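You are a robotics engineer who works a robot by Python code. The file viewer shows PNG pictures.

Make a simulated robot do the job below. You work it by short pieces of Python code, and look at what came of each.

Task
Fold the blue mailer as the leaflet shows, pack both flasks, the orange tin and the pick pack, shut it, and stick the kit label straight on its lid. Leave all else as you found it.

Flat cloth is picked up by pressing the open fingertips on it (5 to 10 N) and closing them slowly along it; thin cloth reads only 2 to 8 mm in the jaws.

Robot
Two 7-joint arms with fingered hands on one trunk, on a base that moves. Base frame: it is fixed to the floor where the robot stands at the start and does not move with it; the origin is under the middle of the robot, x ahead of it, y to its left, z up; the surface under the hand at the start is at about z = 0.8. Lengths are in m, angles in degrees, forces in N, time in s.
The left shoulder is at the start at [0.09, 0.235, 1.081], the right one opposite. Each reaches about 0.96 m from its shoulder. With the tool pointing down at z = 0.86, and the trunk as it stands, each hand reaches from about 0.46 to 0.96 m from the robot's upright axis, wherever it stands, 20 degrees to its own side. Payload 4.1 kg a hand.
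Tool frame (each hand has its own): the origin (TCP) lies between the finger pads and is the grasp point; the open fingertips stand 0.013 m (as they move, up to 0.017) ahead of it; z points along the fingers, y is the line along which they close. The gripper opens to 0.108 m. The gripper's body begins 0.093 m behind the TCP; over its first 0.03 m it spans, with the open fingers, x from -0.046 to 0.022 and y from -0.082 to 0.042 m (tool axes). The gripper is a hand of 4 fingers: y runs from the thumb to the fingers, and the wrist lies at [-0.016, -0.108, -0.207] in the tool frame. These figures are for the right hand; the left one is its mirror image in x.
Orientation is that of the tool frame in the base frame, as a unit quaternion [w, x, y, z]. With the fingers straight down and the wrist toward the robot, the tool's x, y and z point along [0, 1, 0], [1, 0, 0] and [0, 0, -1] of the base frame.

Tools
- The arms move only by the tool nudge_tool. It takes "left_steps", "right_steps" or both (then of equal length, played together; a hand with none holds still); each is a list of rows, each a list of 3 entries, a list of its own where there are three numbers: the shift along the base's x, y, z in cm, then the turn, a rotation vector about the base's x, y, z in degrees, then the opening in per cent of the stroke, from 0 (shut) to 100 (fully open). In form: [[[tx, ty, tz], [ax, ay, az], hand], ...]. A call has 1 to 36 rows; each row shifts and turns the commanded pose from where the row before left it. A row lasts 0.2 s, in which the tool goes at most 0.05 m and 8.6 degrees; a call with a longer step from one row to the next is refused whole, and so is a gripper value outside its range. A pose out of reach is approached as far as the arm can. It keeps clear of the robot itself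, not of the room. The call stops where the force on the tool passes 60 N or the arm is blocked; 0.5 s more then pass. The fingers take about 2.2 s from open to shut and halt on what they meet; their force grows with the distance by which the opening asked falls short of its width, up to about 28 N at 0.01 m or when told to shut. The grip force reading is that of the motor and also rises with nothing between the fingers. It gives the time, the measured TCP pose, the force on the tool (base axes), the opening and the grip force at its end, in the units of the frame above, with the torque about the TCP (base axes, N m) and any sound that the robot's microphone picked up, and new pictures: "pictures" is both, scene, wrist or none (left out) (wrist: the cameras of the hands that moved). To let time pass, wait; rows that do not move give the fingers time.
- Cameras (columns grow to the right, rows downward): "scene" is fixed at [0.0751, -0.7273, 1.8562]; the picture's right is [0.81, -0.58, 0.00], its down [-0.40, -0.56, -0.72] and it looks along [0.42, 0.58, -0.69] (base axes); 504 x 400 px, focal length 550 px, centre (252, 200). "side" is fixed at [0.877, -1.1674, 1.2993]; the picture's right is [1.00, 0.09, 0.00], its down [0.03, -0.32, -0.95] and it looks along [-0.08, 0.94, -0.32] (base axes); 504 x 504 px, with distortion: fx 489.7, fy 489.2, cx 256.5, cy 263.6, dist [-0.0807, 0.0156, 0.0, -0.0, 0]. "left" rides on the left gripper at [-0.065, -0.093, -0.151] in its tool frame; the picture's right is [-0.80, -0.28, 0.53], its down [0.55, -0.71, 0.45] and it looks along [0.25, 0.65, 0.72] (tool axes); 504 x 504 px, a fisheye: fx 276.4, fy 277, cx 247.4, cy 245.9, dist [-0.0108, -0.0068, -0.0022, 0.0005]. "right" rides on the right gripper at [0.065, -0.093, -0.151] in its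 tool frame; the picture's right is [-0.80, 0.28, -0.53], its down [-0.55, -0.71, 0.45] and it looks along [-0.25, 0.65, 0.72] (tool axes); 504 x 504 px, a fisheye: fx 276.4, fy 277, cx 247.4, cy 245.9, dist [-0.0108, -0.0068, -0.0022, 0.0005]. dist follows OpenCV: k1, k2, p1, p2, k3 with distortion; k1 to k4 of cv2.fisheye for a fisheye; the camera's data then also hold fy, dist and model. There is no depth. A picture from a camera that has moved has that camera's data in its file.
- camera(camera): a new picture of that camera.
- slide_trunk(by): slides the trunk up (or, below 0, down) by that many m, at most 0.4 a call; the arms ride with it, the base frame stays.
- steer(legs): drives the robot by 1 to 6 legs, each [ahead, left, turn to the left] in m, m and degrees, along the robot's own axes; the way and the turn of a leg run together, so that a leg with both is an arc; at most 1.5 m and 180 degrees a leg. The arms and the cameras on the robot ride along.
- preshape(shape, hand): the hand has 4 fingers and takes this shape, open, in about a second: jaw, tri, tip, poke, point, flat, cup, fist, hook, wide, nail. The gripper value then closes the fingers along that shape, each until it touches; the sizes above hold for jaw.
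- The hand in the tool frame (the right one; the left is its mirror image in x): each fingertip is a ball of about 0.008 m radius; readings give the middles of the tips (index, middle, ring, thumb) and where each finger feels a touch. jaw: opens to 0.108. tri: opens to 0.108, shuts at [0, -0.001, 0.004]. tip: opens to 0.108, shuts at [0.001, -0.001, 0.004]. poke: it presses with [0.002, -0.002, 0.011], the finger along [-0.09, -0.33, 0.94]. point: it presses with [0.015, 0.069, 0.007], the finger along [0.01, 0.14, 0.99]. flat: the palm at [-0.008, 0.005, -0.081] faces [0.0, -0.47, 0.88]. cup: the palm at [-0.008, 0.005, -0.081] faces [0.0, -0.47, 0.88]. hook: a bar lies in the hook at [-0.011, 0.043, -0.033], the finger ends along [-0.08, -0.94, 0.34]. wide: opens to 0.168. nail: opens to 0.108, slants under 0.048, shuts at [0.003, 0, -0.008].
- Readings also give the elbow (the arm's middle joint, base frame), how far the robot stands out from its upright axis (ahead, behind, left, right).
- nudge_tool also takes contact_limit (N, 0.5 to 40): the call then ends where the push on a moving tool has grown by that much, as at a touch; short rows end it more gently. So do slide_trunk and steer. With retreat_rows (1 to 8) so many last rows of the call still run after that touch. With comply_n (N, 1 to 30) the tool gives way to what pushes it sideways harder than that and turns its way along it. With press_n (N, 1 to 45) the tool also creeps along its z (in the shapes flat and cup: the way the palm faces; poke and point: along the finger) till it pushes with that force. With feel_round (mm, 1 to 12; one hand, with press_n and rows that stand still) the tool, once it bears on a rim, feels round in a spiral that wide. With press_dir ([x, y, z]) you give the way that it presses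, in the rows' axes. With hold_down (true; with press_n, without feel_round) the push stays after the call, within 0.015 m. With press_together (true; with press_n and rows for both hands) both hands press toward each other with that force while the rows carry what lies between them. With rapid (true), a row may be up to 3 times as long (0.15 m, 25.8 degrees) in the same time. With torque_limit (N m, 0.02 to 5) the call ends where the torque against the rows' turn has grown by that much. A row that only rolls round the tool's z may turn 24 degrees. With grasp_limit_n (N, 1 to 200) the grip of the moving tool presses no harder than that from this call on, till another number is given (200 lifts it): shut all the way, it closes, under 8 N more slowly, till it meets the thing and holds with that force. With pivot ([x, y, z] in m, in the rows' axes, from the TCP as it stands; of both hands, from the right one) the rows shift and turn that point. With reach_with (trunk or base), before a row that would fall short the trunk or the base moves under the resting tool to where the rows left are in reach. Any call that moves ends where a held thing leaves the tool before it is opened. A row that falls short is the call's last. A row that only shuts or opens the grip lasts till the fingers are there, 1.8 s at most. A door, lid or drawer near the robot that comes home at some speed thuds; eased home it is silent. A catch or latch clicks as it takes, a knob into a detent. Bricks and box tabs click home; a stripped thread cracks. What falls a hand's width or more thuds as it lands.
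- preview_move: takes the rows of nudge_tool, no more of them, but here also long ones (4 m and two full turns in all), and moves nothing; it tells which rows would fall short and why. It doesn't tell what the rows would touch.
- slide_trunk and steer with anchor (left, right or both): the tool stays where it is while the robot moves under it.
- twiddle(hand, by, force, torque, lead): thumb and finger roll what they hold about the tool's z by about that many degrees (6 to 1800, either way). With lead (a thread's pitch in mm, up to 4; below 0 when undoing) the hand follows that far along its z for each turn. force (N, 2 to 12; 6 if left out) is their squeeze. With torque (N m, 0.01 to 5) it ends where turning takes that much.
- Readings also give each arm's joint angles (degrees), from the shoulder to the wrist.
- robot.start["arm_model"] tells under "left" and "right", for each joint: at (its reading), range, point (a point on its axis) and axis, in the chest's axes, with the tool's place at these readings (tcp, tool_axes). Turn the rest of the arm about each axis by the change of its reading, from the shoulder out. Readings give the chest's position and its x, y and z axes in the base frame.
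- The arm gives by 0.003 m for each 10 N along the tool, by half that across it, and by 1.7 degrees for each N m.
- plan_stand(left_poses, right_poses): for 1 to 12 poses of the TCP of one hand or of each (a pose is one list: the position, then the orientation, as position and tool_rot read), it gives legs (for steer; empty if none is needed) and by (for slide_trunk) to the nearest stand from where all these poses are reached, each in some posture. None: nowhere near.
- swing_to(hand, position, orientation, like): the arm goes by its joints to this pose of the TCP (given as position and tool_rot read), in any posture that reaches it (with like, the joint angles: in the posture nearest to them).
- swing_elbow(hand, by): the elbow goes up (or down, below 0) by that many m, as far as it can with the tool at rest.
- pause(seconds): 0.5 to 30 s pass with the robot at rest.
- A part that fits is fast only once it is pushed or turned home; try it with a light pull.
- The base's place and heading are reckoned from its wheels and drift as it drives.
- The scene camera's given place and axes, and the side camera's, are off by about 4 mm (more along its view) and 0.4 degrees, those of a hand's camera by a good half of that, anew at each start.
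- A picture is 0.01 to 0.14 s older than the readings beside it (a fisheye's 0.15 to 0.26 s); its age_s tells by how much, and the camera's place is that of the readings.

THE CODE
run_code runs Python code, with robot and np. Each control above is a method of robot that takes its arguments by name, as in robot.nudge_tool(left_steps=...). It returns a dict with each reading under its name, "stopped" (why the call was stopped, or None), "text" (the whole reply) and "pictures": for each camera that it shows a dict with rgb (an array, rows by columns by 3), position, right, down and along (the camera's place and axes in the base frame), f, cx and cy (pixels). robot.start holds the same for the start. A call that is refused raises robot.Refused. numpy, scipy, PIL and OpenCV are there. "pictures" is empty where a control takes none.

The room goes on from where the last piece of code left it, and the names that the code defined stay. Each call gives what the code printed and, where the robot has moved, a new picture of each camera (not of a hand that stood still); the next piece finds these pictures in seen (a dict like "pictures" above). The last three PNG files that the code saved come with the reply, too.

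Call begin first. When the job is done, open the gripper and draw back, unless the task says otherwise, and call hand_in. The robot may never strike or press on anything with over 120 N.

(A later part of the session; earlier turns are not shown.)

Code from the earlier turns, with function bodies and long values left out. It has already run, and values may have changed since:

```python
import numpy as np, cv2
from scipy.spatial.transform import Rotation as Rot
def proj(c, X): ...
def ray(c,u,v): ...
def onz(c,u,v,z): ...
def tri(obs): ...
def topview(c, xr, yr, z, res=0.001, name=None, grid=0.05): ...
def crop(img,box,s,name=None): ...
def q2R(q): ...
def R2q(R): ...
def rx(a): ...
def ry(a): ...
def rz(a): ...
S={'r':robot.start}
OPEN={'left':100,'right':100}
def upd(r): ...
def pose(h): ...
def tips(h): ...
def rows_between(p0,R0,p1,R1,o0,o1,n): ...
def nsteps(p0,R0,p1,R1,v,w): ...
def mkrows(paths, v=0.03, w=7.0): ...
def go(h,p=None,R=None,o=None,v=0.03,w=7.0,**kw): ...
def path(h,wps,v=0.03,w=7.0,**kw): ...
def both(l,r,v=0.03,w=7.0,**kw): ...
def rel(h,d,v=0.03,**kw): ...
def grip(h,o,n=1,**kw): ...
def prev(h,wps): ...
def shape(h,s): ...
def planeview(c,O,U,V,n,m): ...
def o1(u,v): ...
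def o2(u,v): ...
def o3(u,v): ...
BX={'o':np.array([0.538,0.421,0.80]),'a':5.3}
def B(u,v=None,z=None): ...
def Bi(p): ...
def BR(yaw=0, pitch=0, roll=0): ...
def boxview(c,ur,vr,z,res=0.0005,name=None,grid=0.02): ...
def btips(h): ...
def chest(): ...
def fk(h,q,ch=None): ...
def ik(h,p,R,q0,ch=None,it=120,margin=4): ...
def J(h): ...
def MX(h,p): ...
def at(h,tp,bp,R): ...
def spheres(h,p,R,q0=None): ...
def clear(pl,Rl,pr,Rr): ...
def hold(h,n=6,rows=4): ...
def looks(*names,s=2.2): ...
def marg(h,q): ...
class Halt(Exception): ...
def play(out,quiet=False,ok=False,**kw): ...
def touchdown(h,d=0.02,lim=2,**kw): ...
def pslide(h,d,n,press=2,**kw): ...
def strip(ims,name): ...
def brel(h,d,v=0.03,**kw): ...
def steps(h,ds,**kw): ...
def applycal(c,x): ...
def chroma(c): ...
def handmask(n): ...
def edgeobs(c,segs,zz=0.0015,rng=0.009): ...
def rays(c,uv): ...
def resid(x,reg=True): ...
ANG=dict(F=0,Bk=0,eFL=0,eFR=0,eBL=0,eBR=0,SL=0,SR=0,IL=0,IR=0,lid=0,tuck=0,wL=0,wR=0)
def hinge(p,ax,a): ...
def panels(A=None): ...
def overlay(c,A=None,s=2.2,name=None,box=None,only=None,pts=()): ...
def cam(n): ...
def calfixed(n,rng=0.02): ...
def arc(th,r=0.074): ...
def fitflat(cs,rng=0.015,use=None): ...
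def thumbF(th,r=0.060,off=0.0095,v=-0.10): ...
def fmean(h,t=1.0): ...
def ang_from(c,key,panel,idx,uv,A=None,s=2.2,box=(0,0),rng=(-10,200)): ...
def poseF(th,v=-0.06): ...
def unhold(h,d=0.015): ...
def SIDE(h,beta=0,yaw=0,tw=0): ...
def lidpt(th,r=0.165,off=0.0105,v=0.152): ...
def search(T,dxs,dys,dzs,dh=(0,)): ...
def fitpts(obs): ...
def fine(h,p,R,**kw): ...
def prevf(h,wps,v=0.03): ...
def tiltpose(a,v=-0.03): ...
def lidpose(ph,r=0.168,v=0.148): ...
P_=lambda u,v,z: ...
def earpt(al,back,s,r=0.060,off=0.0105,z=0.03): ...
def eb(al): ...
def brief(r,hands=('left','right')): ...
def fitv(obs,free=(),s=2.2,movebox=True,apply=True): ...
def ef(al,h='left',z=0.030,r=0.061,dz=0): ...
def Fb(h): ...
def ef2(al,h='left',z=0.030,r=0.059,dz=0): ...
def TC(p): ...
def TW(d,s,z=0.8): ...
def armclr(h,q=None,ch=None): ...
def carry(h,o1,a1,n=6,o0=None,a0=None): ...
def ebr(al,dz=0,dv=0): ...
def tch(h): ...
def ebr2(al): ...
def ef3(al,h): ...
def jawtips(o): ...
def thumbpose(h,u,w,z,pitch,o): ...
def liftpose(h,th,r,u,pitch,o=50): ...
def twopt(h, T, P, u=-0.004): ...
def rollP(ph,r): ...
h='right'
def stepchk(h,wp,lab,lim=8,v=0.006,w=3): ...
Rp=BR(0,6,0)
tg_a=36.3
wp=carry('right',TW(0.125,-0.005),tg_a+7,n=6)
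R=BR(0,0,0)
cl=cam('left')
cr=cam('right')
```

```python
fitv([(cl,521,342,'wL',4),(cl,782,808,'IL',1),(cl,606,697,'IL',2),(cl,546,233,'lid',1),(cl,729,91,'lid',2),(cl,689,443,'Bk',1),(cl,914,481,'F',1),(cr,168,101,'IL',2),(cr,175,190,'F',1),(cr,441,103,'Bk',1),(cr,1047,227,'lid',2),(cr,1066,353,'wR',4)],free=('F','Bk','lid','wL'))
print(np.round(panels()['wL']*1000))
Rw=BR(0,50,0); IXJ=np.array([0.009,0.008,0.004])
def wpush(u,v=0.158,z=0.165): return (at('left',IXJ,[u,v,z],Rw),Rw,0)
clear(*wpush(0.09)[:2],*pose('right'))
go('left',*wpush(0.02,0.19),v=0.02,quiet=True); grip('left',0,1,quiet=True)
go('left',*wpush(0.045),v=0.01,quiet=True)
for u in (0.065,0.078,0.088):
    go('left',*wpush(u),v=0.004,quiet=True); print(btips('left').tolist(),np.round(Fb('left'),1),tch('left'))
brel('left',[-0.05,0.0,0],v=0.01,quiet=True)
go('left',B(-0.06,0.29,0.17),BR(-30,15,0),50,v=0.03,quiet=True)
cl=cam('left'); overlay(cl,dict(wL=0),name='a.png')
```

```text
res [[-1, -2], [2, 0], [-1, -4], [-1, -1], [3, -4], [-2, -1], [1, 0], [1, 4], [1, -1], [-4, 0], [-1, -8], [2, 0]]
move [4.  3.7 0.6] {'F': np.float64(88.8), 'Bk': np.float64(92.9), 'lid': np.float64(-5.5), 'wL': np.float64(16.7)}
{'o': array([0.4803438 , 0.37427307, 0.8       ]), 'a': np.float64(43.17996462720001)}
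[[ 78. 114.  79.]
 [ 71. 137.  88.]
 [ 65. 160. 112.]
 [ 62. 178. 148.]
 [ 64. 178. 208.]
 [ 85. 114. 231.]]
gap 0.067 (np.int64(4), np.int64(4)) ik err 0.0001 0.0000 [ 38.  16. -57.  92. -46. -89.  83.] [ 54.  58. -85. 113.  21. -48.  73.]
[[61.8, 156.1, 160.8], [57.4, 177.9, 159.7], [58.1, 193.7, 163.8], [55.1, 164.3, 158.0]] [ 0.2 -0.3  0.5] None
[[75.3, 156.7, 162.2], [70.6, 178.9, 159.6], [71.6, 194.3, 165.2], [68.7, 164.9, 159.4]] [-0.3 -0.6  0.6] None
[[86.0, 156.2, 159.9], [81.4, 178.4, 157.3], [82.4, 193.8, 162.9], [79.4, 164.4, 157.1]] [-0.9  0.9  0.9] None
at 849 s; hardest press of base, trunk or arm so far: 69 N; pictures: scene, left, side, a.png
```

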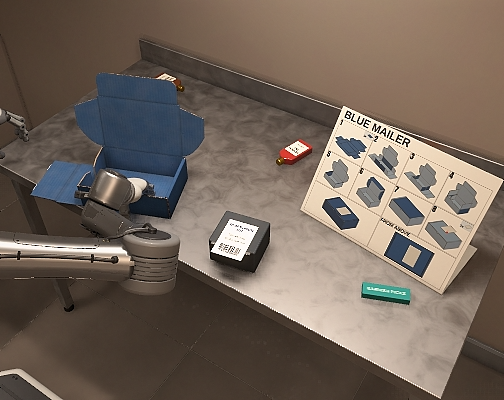

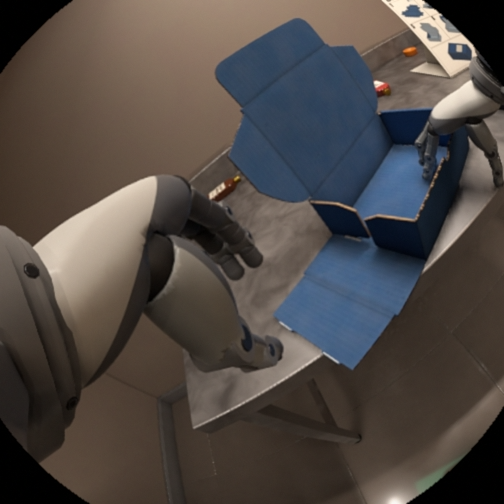

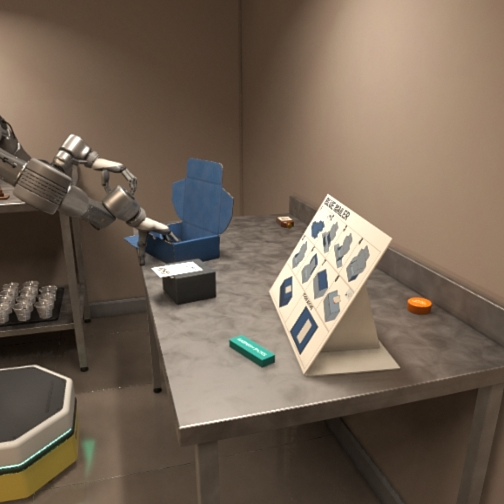

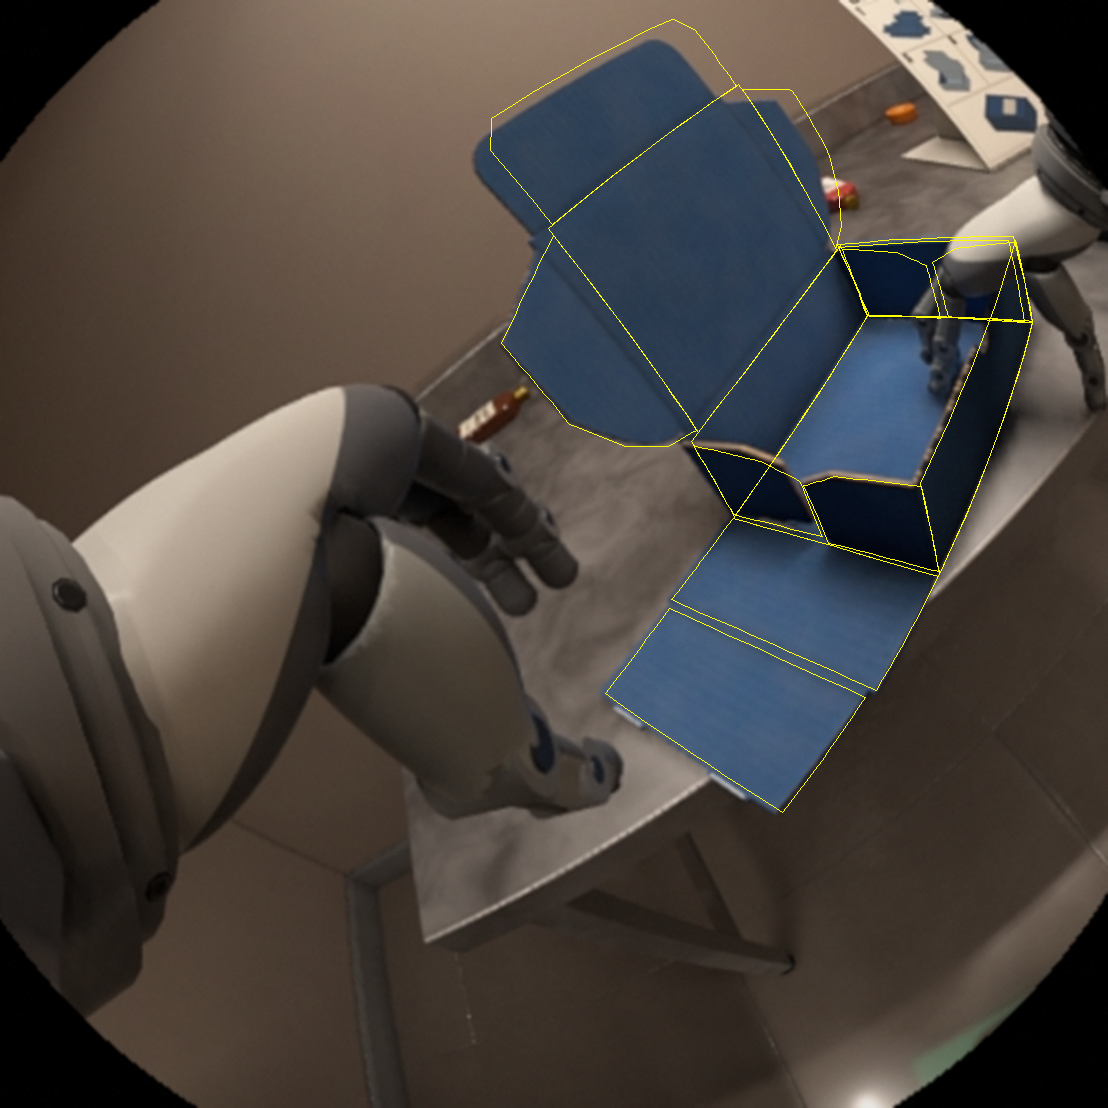

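```python
fitv([(cl,502,343,'wL',4),(cl,529,243,'lid',1),(cl,722,99,'lid',2),(cl,685,446,'Bk',1),(cl,785,464,'eBL',2)],free=('Bk','lid','wL','eBL'),movebox=False)
print(np.round(panels()['wL']*1000).tolist(),np.round(panels()['eBL']*1000).tolist())
h='left'
print(TC(B(-0.0755,0.278,0)),TC(B(-0.062,0.265,0)))
q=J(h)
for wp in [thumbpose(h,-0.064,0.18,-0.018,45,50),thumbpose(h,-0.062,0.14,-0.018,45,50),twopt(h,(-0.165,0.05),(-0.098,0.119)),twopt(h,(-0.013,0.047),rollP(45,0.056))]:
    q,e=ik(h,wp[0],wp[1],q); pts=fk(h,q)[2]; print(round(e,4),np.round(q),round(armclr(h,q),3),np.round(TC(pts[3]),2),round(pts[3][2],2))
go(h,*liftpose(h,25,0.23,-0.08,45),v=0.03); print(J(h),armclr(h),TC(S['r']['left_elbow']),S['r']['left_elbow'][2])
```

```text
res [[-2, -4], [0, -4], [-3, -5], [-4, -6], [1, 1]]
move [] {'Bk': np.float64(85.5), 'lid': np.float64(-2.8), 'wL': np.float64(15.3), 'eBL': np.float64(94.1)}
{'o': array([0.4803438 , 0.37427307, 0.8       ]), 'a': np.float64(43.17996462720001)}
[[88.0, 114.0, 78.0], [82.0, 137.0, 88.0], [79.0, 160.0, 113.0], [79.0, 178.0, 149.0], [87.0, 178.0, 209.0], [107.0, 114.0, 230.0]] [[81.0, 123.0, 3.0], [6.0, 117.0, 11.0], [10.0, 117.0, 63.0], [35.0, 119.0, 73.0], [87.0, 123.0, 72.0]]
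[-0.04618561  0.22404678] [-0.02887547  0.21686283]
0.0 [ 28.  60. -72. 105.  23.  23.  23.] 0.069 [-0.33  0.65] 1.03
0.0 [ 30.  55. -72. 103.  24.  19.  23.] 0.064 [-0.31  0.63] 1.01
0.0002 [ 39.  63. -74. 104.  26.  23.  31.] 0.104 [-0.28  0.65] 1.08
0.0 [ 39.  40. -68.  90.  29.  27.  24.] 0.045 [-0.24  0.54] 0.99
t=853.9 | l box=[-84.1, 316.1, 118.6] F=[0.4, -0.6, -0.3] op=0.0536 g=0.0
    right_still pressing with: 24
    right_touch: [-, [-0.0091, 0.0639, 0.0123], -, [-0.0072, -0.0635, 0.0094]]
    hardest press of base, trunk or arm so far: 69 N
    stops so far: 1
[  0.9  18.5   7.4 128.5  87.5 -73.1 -44.9] 0.1513422610660775 [-0.4489714   0.47548073] 0.8457
at 854 s; hardest press of base, trunk or arm so far: 69 N; pictures: scene, left, side
```

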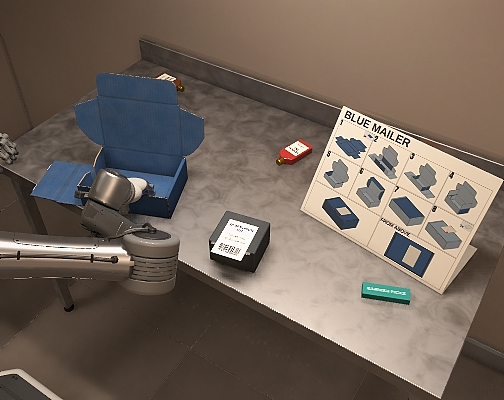

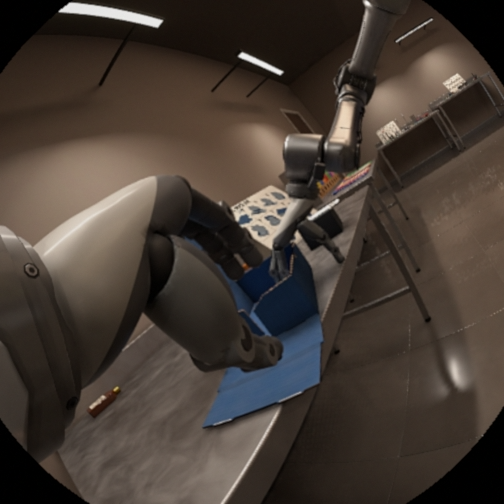

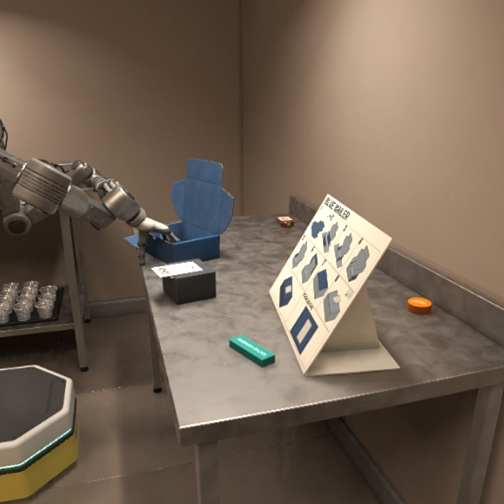

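```python
upd(robot.swing_elbow(hand=h,by=0.12)); print(J(h),armclr(h),TC(S['r']['left_elbow']),S['r']['left_elbow'][2])
stepchk(h,thumbpose(h,-0.066,0.185,0.03,45,50),'a',v=0.015)
stepchk(h,thumbpose(h,-0.066,0.18,-0.018,45,50),'b')
go(h,*thumbpose(h,-0.063,0.140,-0.018,45,50),v=0.005,contact_limit=3,ok=True); print(btips(h),armclr(h))
for th,r_,u_,pt in [(3,0.139,-0.061,45),(12,0.135,-0.057,45),(22,0.130,-0.045,45),(35,0.127,-0.025,42),(50,0.125,-0.01,38)]:
    stepchk(h,liftpose(h,th,r_,u_,pt),th,lim=6)
cr=cam('right'); overlay(cr,dict(SL=44,IL=18),name='a.png',only=['IL','SL','wL'])
```

```text
[  3.7  51.  -15.3 128.4 102.3 -36.4 -48. ] 0.021453727241142938 [-0.43300572  0.64303403] 0.9625
a ix [-79.7 260.   79.4] th [-67.  310.2  30.1] [-0.4  0.6  1.1] g 0.1 None 0.028
b ix [-79.4 254.7  31.7] th [-66.8 304.9 -17.6] [-0.   0.3 -0.1] g 0.0 None 0.045
t=863.3 | l box=[-64.1, 239.3, 7.0] F=[-0.6, -0.7, -0.4] op=0.0536 g=0.1
    right_still pressing with: 24
    right_touch: [-, [-0.0075, 0.0635, 0.012], -, [-0.0069, -0.0629, 0.0088]]
    hardest press of base, trunk or arm so far: 69 N
    stops so far: 1
[[-73.9 212.2  28.8]
 [-55.3 211.9  28.6]
 [-37.1 214.3  32. ]
 [-61.3 262.7 -20.1]] 0.06207248035669071
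3 ix [-74.9 217.9  46.4] th [-62.2 268.4  -2.5] [ 0.6  0.4 -0.8] g 0.1 None 0.054
12 ix [-69.7 207.7  70.7] th [-57.1 257.6  21.2] [ 0.3  0.9 -0.7] g 0.2 [None, None, None, [0.0038, -0.0342, -0.0246]] 0.053
22 ix [-58.3 199.3  90.2] th [-45.5 249.2  41.9] [0.4 1.  0.2] g 0.2 [None, None, None, [0.0033, -0.0272, 0.001]] 0.054
35 ix [-36.9 182.1 110.6] th [-24.7 235.   65.4] [-0.4  1.5 -1.1] g 0.1 [None, None, None, [0.0029, -0.0267, 0.003]] 0.059
50 ix [-23.1 158.2 133.5] th [-10.9 213.5  91.4] [ 0.5  1.2 -0.2] g 0.0 [None, None, None, [0.0029, -0.0283, 0.0045]] 0.072
at 871 s; hardest press of base, trunk or arm so far: 69 N; pictures: scene, left, side, a.png
```

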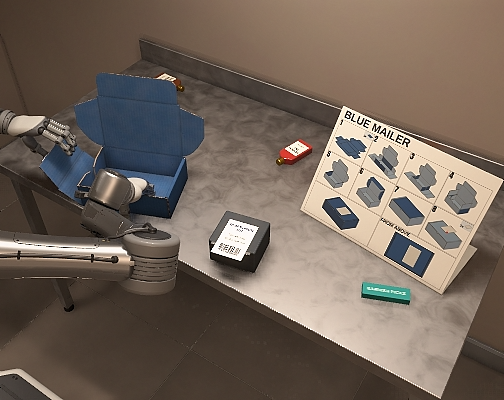

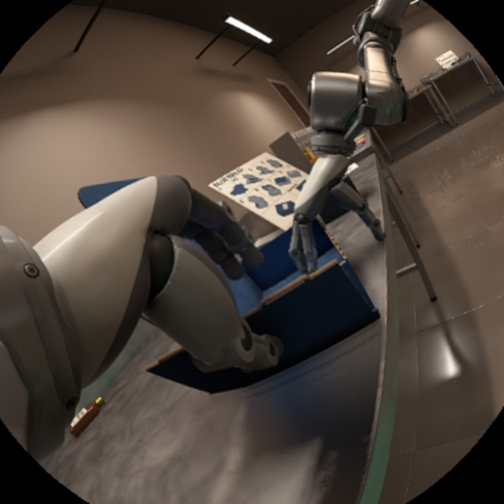

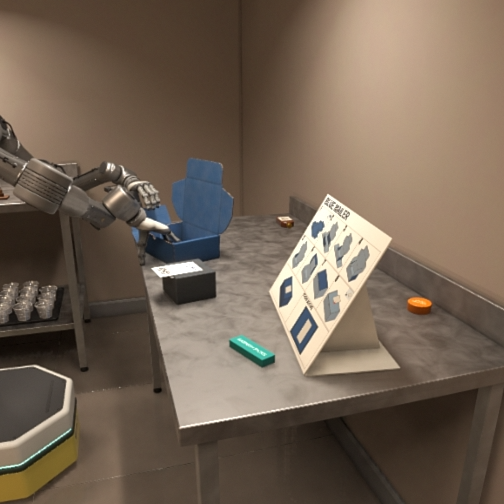

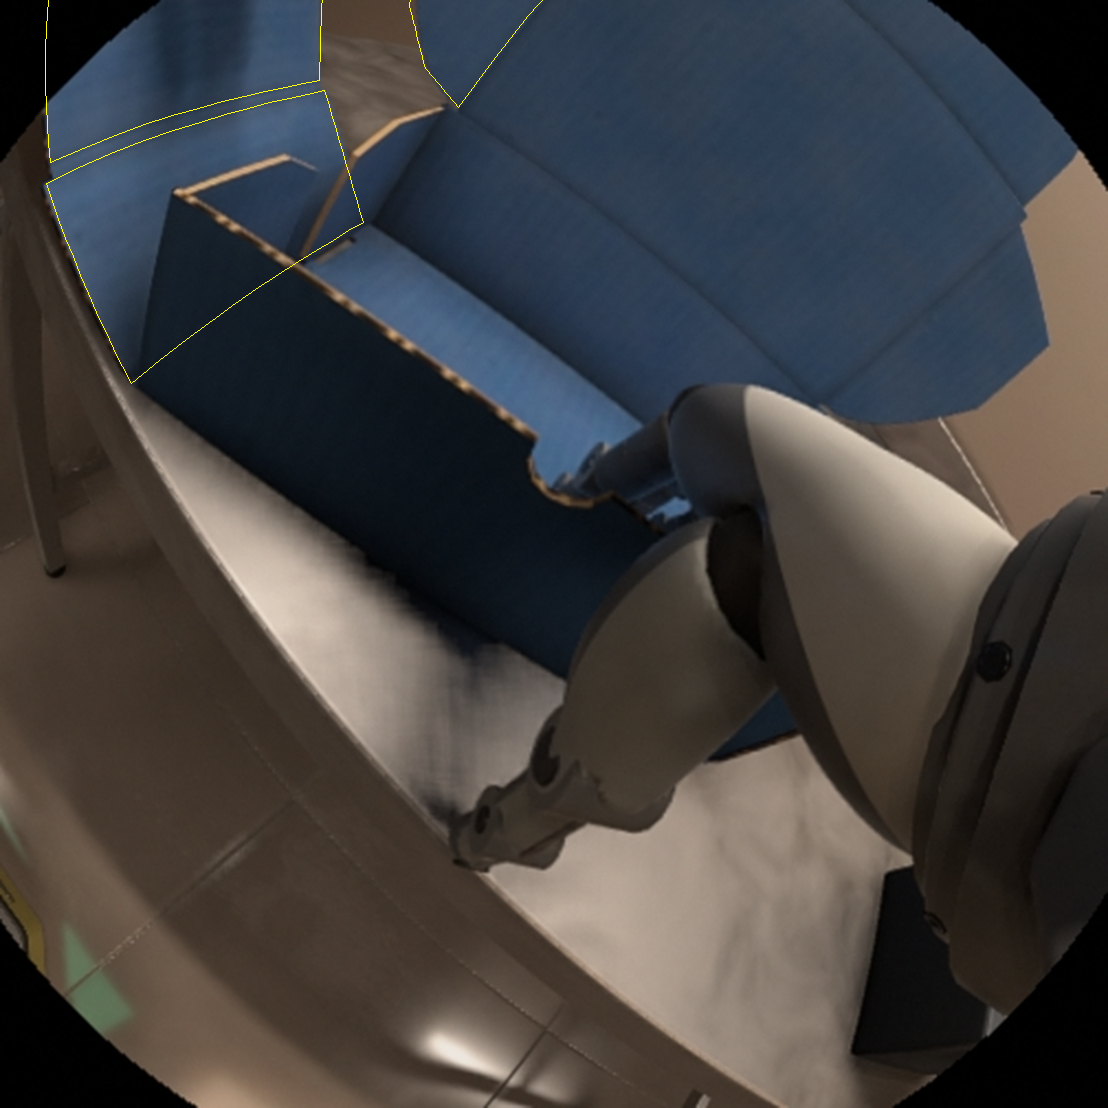

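```python
for th,r_,u_,pt in [(60,0.123,-0.006,36),(68,0.122,-0.004,35),(78,0.121,-0.004,35),(90,0.120,-0.004,35),(97,0.119,-0.004,35)]:
    stepchk(h,liftpose(h,th,r_,u_,pt),th,lim=5)
upd(robot.pause(seconds=2))
cl=cam('left'); cr=cam('right'); overlay(cl,dict(SL=90,IL=20),name='a.png',only=['IL','SL']); overlay(cr,dict(SL=90,IL=20),name='b.png',only=['IL','SL'])
```

```text
60 ix [-17.4 138.6 143.4] th [ -4.8 195.4 103.4] [ 0.7  0.6 -0.5] g 0.1 [None, None, None, [0.0034, -0.0287, 0.0046]] 0.086
68 ix [-17.  122.9 148.8] th [ -4.7 180.7 110.1] [0.4 1.6 1. ] g 0.0 [None, None, None, [0.0029, -0.0282, 0.0055]] 0.098
78 ix [-18.  100.7 158.3] th [ -5.6 158.5 119.6] [ 0.5  1.2 -1. ] g 0.1 [None, None, None, [0.003, -0.0288, 0.0073]] 0.114
90 ix [-18.6  76.5 160.1] th [ -6.1 133.7 122.1] [0.  0.9 1.3] g 0.1 [None, None, None, [0.0027, -0.0286, 0.0069]] 0.132
97 ix [-16.2  65.2 159.8] th [ -2.9 124.  119.7] [-0.4  0.2  0. ] g 0.1 [None, None, None, [0.0031, -0.0306, 0.0087]] 0.142
at 881 s; hardest press of base, trunk or arm so far: 69 N; pictures: scene, left, side, a.png, b.png
```

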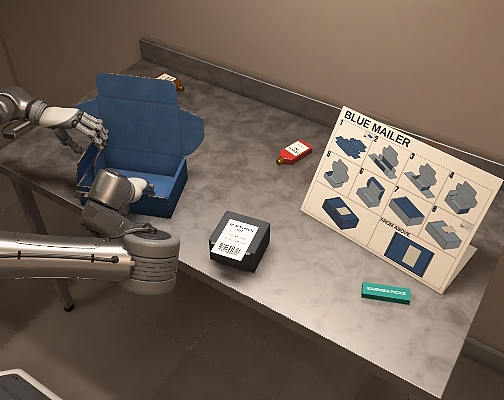

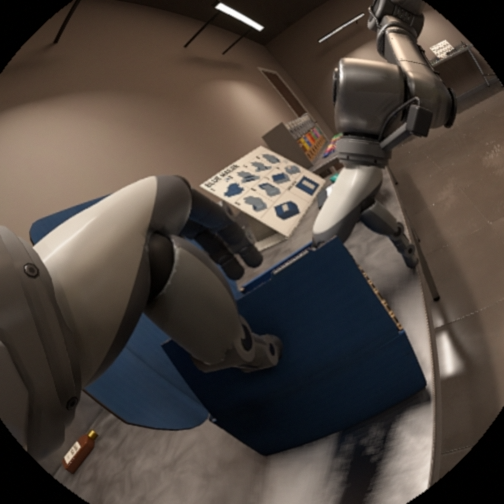

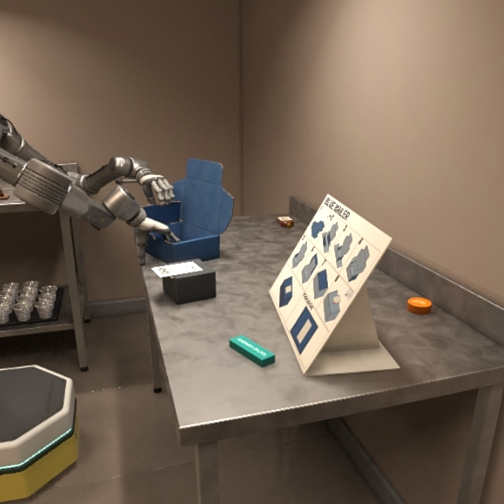

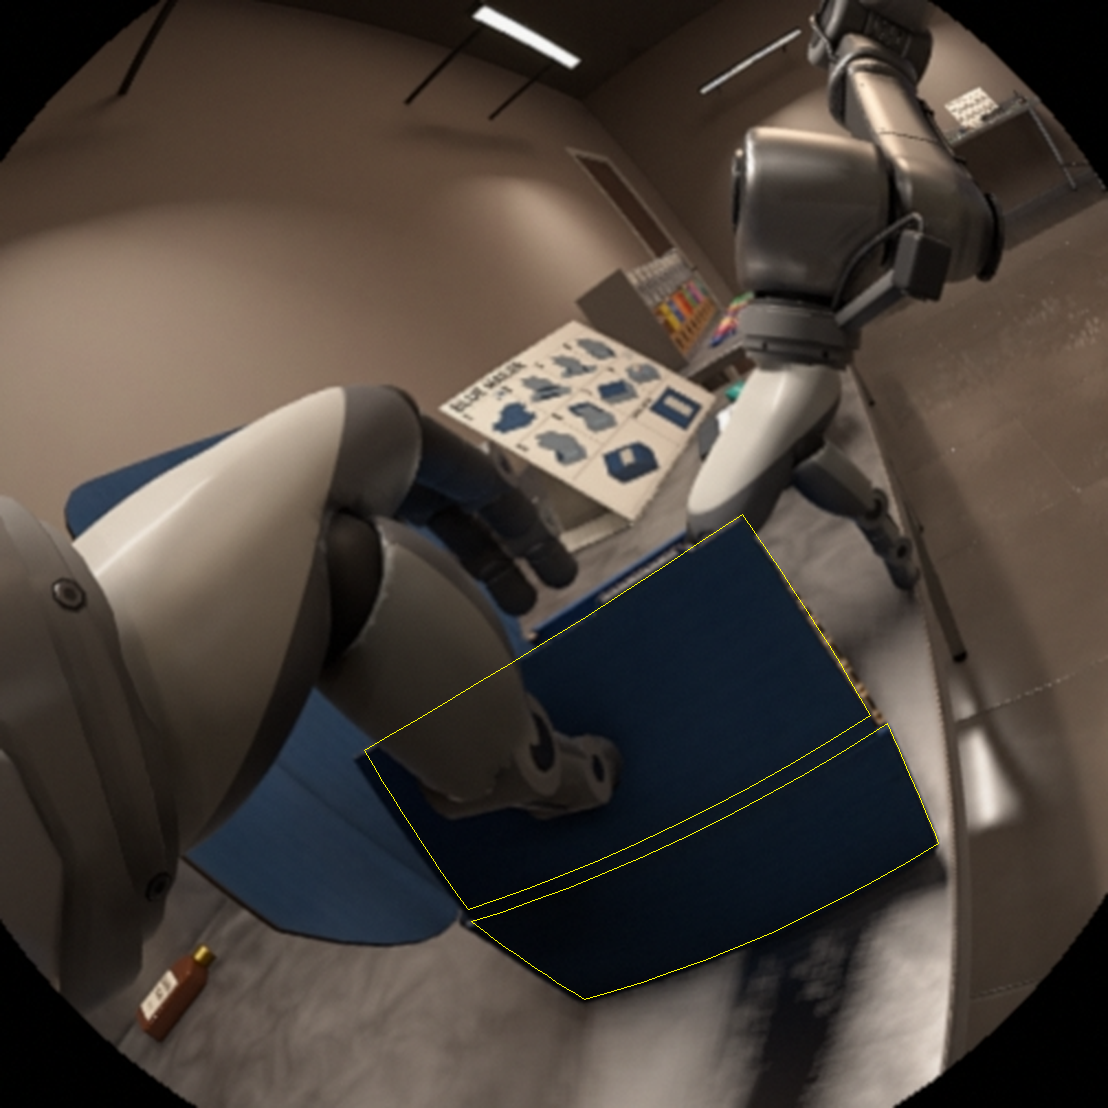

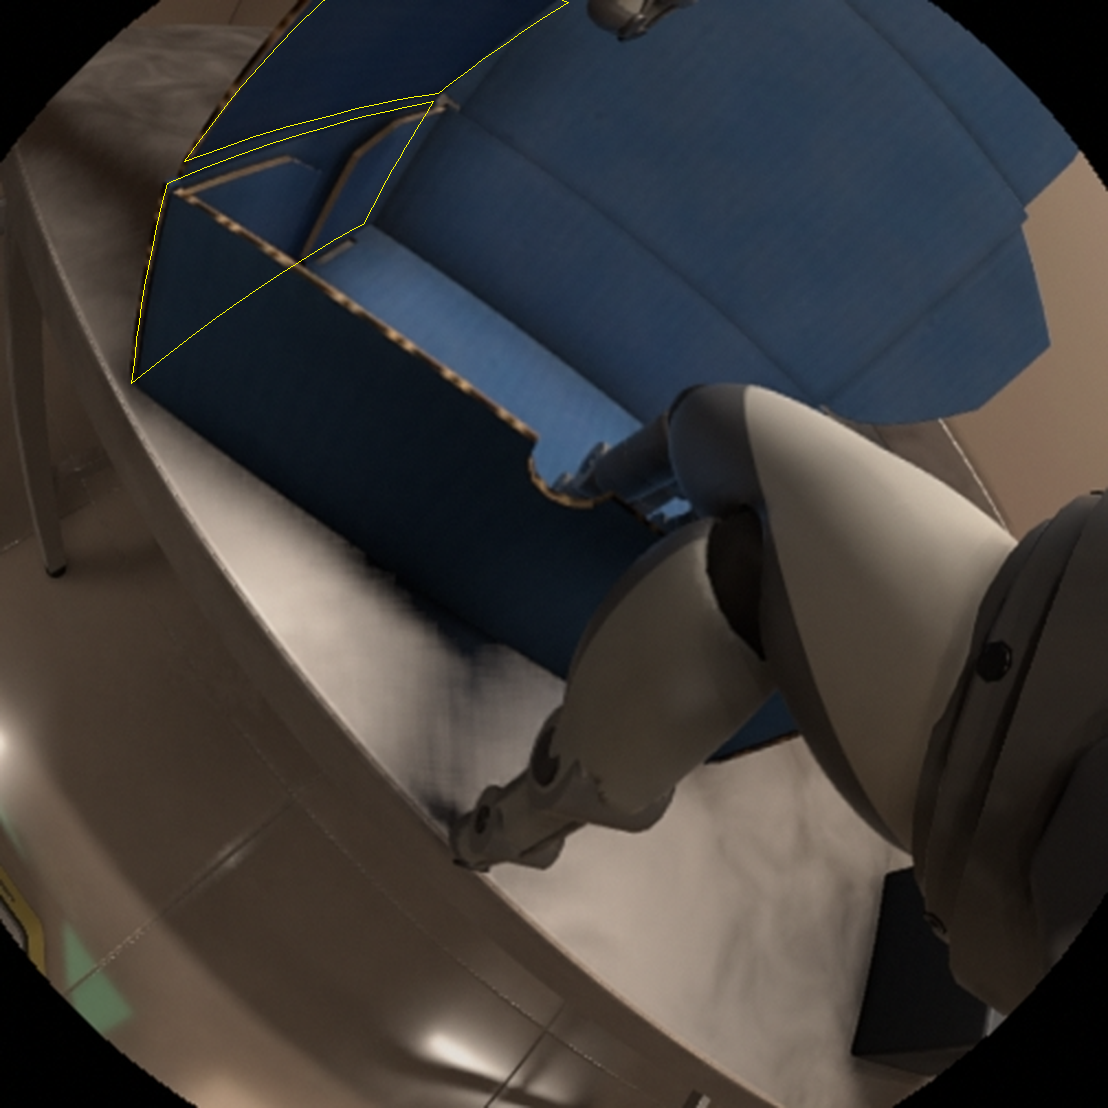

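```python
for wp in [thumbpose(h,-0.004,0.05,0.120,38,55),thumbpose(h,-0.004,0.12,0.122,42,65),thumbpose(h,-0.004,0.185,0.115,46,75)]:
    stepchk(h,wp,'out',v=0.012,w=5)
print(TC(S['r']['left_elbow']),S['r']['left_elbow'][2])
stepchk(h,twopt(h,(-0.165,0.05),(-0.098,0.119)),'A0',v=0.012)
stepchk(h,twopt(h,(-0.11,0.048),(-0.048,0.124)),'A1')
stepchk(h,twopt(h,(-0.06,0.047),(-0.005,0.128)),'A2')
stepchk(h,twopt(h,(-0.013,0.047),rollP(45,0.056)),45)
for ph,tz in [(60,0.046),(75,0.044),(90,0.042)]: stepchk(h,twopt(h,(-0.0115,tz),rollP(ph,0.056)),ph)
cr=cam('right'); overlay(cr,dict(SL=90,IL=90),name='b.png',only=['IL','SL'])
```

```text
out ix [-15.7 115.5 164.3] th [ -3.3 175.9 118.1] [-1.2  0.  -0.5] g 0.1 None 0.098
out ix [-17.4 180.8 181. ] th [ -4.4 244.5 125. ] [ 0.4 -0.3  0.2] g 0.1 None 0.058
out ix [-17.1 240.8 179.9] th [ -3.5 307.8 111.7] [ 0.5 -0.6  0.2] g 0.0 None 0.035
[-0.35582993  0.61033498] 0.957
A0 ix [-18.5 224.  118.8] th [ -5.1 291.7  51.1] [0.2 0.2 0. ] g 0.1 None 0.046
A1 ix [-19.2 169.9 126. ] th [ -4.2 233.5  50.5] [ 0.6  0.4 -0.2] g 0.0 None 0.082
A2 ix [-19.3 129.1 127.1] th [ -3.9 185.   45.9] [-0.5  1.   0. ] g 0.0 [[-0.0147, 0.0533, 0.0123], None, None, None] 0.062
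45 ix [-16.4  88.5 128.9] th [ -1.7 136.8  46.1] [-1.5  3.4  0.8] g 0.1 [None, [0.0094, 0.0491, 0.0131], None, None] 0.047
60 ix [-19.3  79.5 120.4] th [ -5.3 137.4  47.8] [ 1.3 -0.   0.7] g 0.1 [None, [0.0094, 0.0477, 0.0133], None, None] 0.077
75 ix [-16.3  66.3 104.6] th [ -3.1 135.8  42.3] [-1.2  0.6  0.9] g 0.1 [None, [0.0112, 0.0465, 0.0127], None, None] 0.1
90 ix [-17.8  63.8  91.5] th [ -3.3 137.1  42.3] [-0.5 -0.2  1.3] g 0.1 [[-0.0085, 0.04, 0.01], [0.007, 0.0447, 0.0134], None, None] 0.121
at 900 s; hardest press of base, trunk or arm so far: 69 N; pictures: scene, left, side, b.png
```

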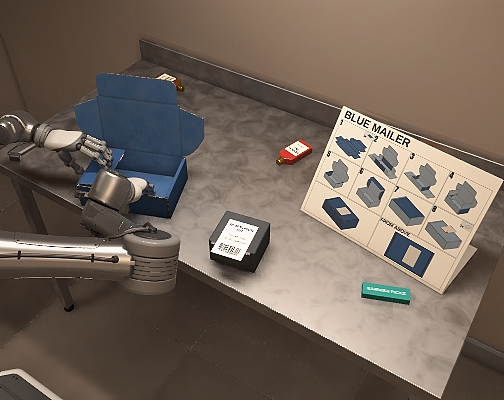

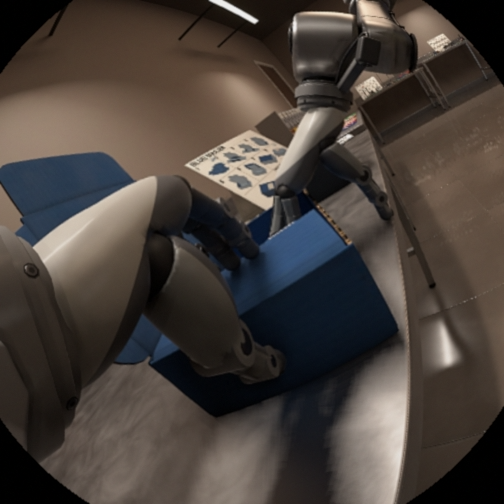

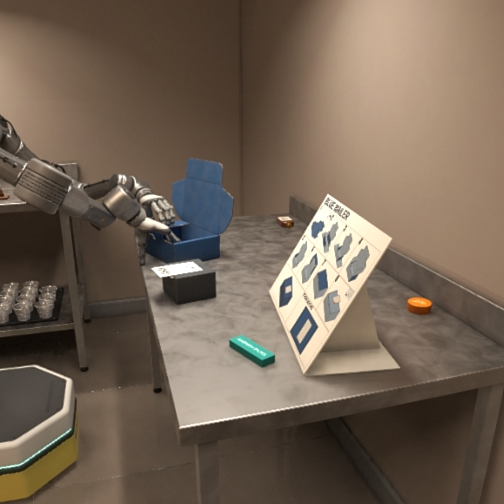

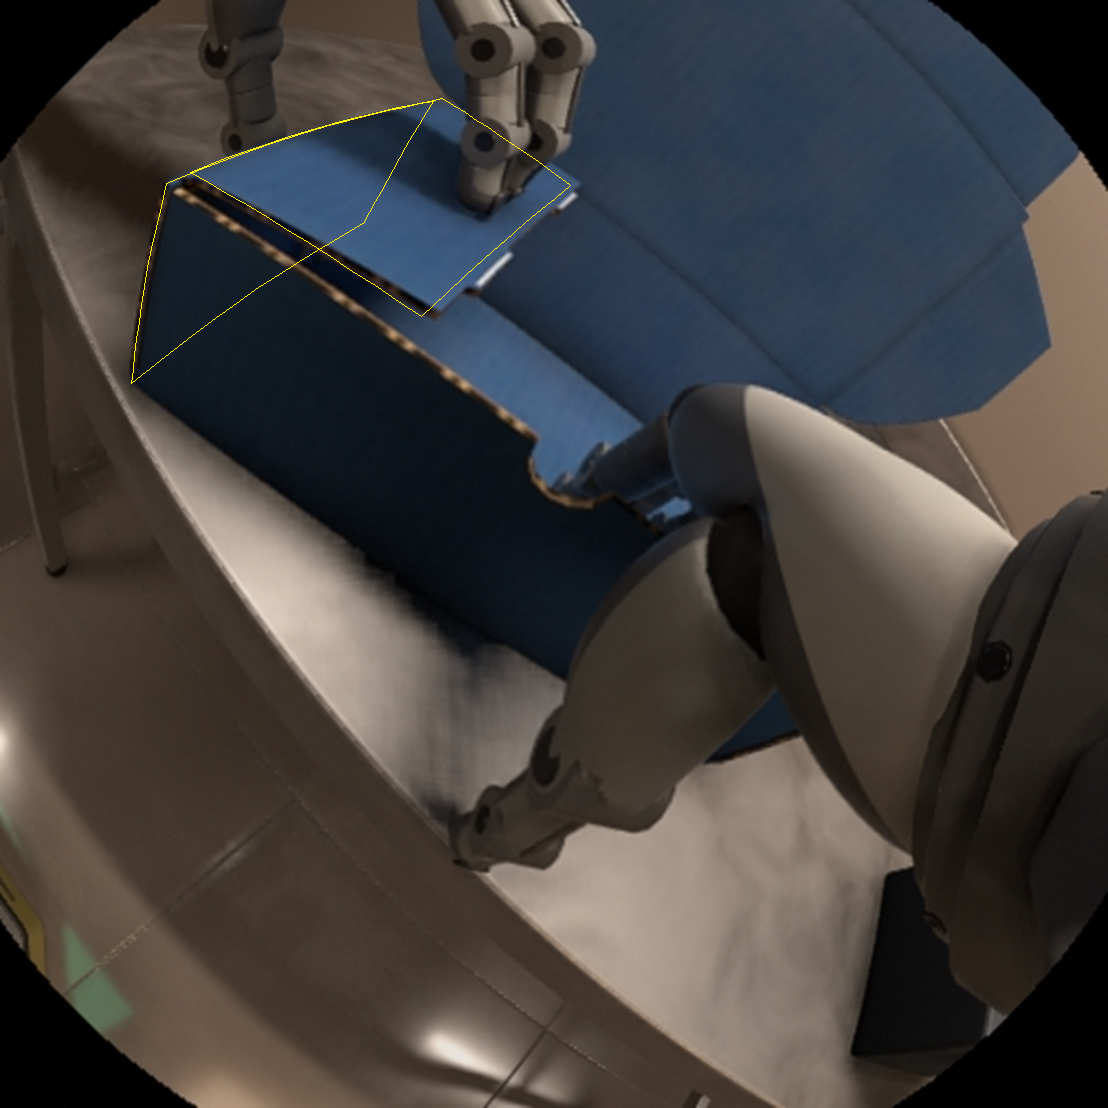

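```python
for ph,tz,r_ in [(105,0.039,0.057),(120,0.034,0.058),(135,0.028,0.060),(148,0.023,0.062),(158,0.020,0.064)]: stepchk(h,twopt(h,(-0.012,tz),rollP(ph,r_)),ph,lim=12)
print(OPEN[h],np.round(Rot.from_matrix(BR(-90,0,0).T@pose(h)[1]).as_rotvec(degrees=True),1))
```

```text
105 ix [-16.1  61.5  76.6] th [ -4.2 135.8  41.1] [-0.5  1.5  1.2] g 0.1 [None, [0.0087, 0.0406, 0.0129], None, None] 0.138
120 ix [-15.5  64.3  58.4] th [ -3.1 132.4  36.2] [-0.2  1.1  3.9] g 1.4 [[-0.0092, 0.0317, 0.0091], [0.0102, 0.0324, 0.0095], [0.027, 0.0284, 0.0046], [0.0031, -0.0298, 0.005]] 0.146
135 ix [-14.2  70.6  43.3] th [ -4.2 136.2  28.3] [0.  0.  2.3] g 0.1 [[-0.0079, 0.0284, 0.0077], [0.0099, 0.0291, 0.008], None, None] 0.151
148 ix [-14.   77.   30.1] th [ -3.  133.9  22.6] [0.  1.3 3.2] g 7.2 [[-0.0087, 0.0239, 0.0072], [0.01, 0.0248, 0.0069], None, [0.0021, -0.0196, 0.0039]] 0.155
158 ix [-17.1  93.2  20.8] th [ -5.1 132.9  20. ] [0.6 4.7 2.7] g 6.3 [[-0.0098, 0.0151, 0.005], None, None, [0.0013, -0.0131, 0.002]] 0.16
32.571449068770406 [-2.7 -0.1  0.4]
at 908 s; hardest press of base, trunk or arm so far: 69 N; pictures: scene, left, side
```

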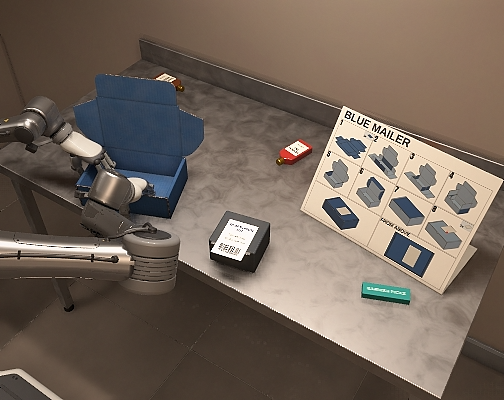

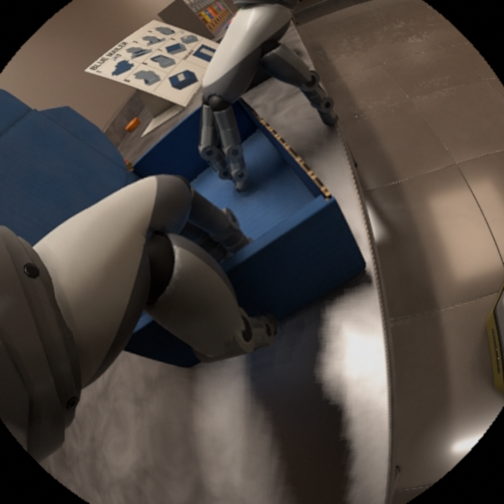

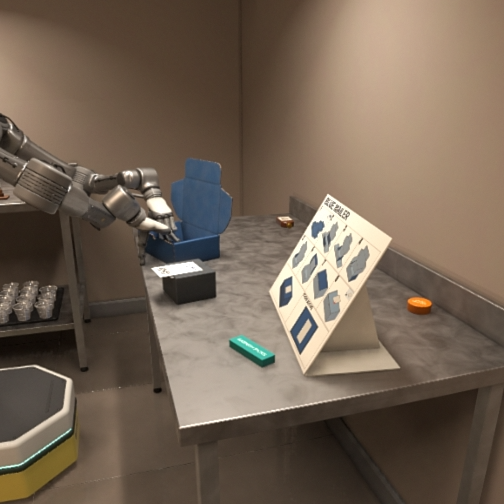

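```python
go(h,B(-0.004,0.112,0.0175),BR(-90,-1,0),34,v=0.002,grasp_limit_n=28); print(btips(h).tolist())
go(h,B(-0.004,0.1165,0.0168),None,15,v=0.002); print(btips(h).tolist())
go(h,B(-0.004,0.119,0.0168),None,0,v=0.001); print(btips(h).tolist())
for k in range(5):
    if S['r']['left_opening']<0.0115 and abs(Fb(h)[1])<4: break
    r=brel(h,[0,0.0015 if Fb(h)[1]>-6 else 0,0.0003],v=0.001); print(btips(h).tolist())
```

```text
t=911.1 | l box=[-5.3, 108.1, 17.2] F=[-0.5, -1.0, 0.7] op=0.0379 g=0.0
    left_touch: [[-0.008, 0.0203, 0.0073], [0.0103, 0.0196, 0.0073], -, -]
    right_still pressing with: 24
    right_touch: [-, [-0.0089, 0.0642, 0.0135], -, [-0.0066, -0.0638, 0.0089]]
    hardest press of base, trunk or arm so far: 69 N
    stops so far: 1
[[-13.2, 82.1, 13.2], [4.1, 80.9, 13.4], [21.6, 81.0, 16.1], [-2.9, 134.1, 14.2]]
t=912.7 | l box=[-3.3, 118.3, 15.0] F=[1.2, 4.4, 0.2] op=0.0174 g=12.6
    left_touch: [[-0.0076, 0.0081, 0.0031], [0.0103, 0.0079, 0.0032], -, [-0.0007, -0.0055, 0.0012]]
    right_still pressing with: 24
    right_touch: [-, [-0.0101, 0.0635, 0.0119], -, [-0.0071, -0.0635, 0.0087]]
    hardest press of base, trunk or arm so far: 69 N
    stops so far: 1
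[[-11.3, 104.8, 11.4], [7.1, 104.4, 11.8], [24.2, 103.6, 15.8], [-4.4, 130.3, 14.1]]
t=913.9 | l box=[-3.6, 119.4, 16.1] F=[1.6, 3.6, 0.1] op=0.0105 g=28.0
    left_touch: [[-0.0083, 0.0043, 0.0025], [0.0104, 0.0056, 0.0039], [0.0275, 0.0042, -0.0013], [-0.0012, -0.0045, 0.0008]]
    right_still pressing with: 24
    right_touch: [-, [-0.0096, 0.0643, 0.0132], -, [-0.006, -0.0644, 0.0089]]
    hardest press of base, trunk or arm so far: 69 N
    stops so far: 1
[[-11.0, 109.4, 13.6], [6.2, 108.4, 12.2], [23.8, 108.8, 16.3], [-4.5, 129.5, 14.8]]
at 914 s; hardest press of base, trunk or arm so far: 69 N; pictures: scene, left, side
```

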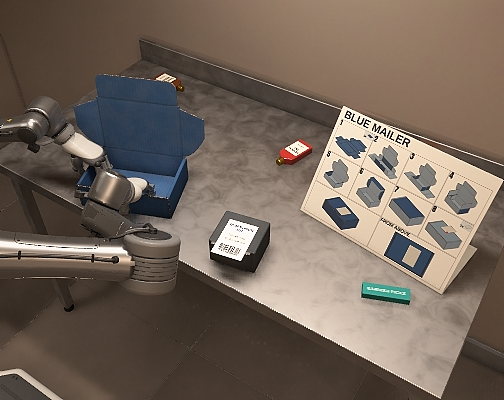

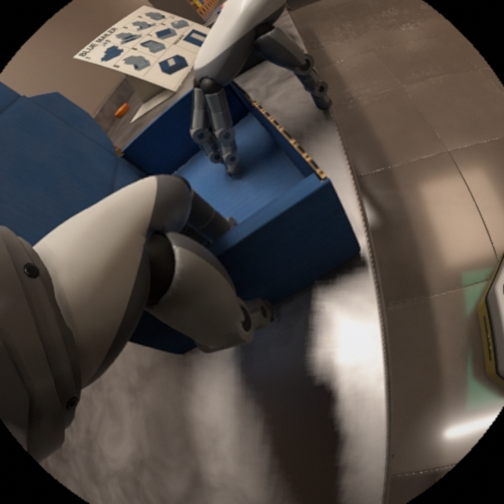

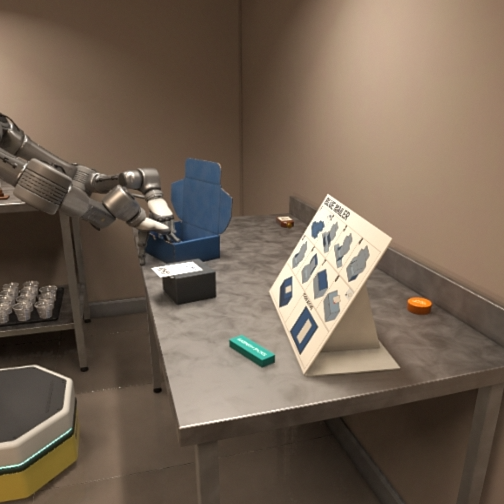

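```python
grip(h,0,4,quiet=True)
go(h,pose(h)[0]+[0,0,0.002],None,25,v=0.001); print(btips(h).tolist())
go(h,pose(h)[0]+[0,0,0.01],None,45,v=0.004)
brel(h,[0,0,0.10],v=0.015)
go(h,B(-0.05,0.19,0.15),BR(-40,15,0),100,v=0.02)
cl=cam('left'); cr=cam('right'); ANG['SL']=90; ANG['IL']=180; overlay(cl,name='a.png',only=['IR','IL','SL','base']); crop(cr,(100,30,330,260),4.5,'b.png')
```

```text
t=918.3 | l box=[-5.2, 117.2, 19.5] F=[0.4, 1.6, -0.7] op=0.0193 g=0.0
    left_touch: [-, -, -, [0.0001, -0.0072, 0.0024]]
    right_still pressing with: 24
    right_touch: [-, [-0.0101, 0.0649, 0.0128], -, [-0.0063, -0.0645, 0.009]]
    heard: click, click
    hardest press of base, trunk or arm so far: 69 N
    stops so far: 1
[[-12.5, 104.2, 15.7], [3.9, 103.9, 17.9], [22.1, 103.1, 20.3], [-5.5, 132.2, 17.8]]
t=919.5 | l box=[-5.6, 118.6, 30.6] F=[0.0, -0.3, -0.4] op=0.0477 g=0.0
    right_still pressing with: 24
    right_touch: [-, [-0.0103, 0.0634, 0.0118], -, [-0.0064, -0.0642, 0.0092]]
    hardest press of base, trunk or arm so far: 69 N
    stops so far: 1
t=921.4 | l box=[-2.4, 117.2, 129.0] F=[-0.9, -0.5, -0.4] op=0.0484 g=0.0
    right_still pressing with: 24
    right_touch: [-, [-0.0103, 0.0644, 0.0115], -, [-0.0059, -0.0641, 0.008]]
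    hardest press of base, trunk or arm so far: 69 N
    stops so far: 1
t=923.6 | l box=[-51.6, 192.0, 150.1] F=[0.6, -0.3, -0.1] op=0.0972 g=0.1
    right_still pressing with: 24
    right_touch: [-, [-0.0101, 0.0639, 0.0125], -, [-0.0054, -0.0645, 0.0086]]
    hardest press of base, trunk or arm so far: 69 N
    stops so far: 1
at 924 s; hardest press of base, trunk or arm so far: 69 N; pictures: scene, left, side, a.png, b.png
```

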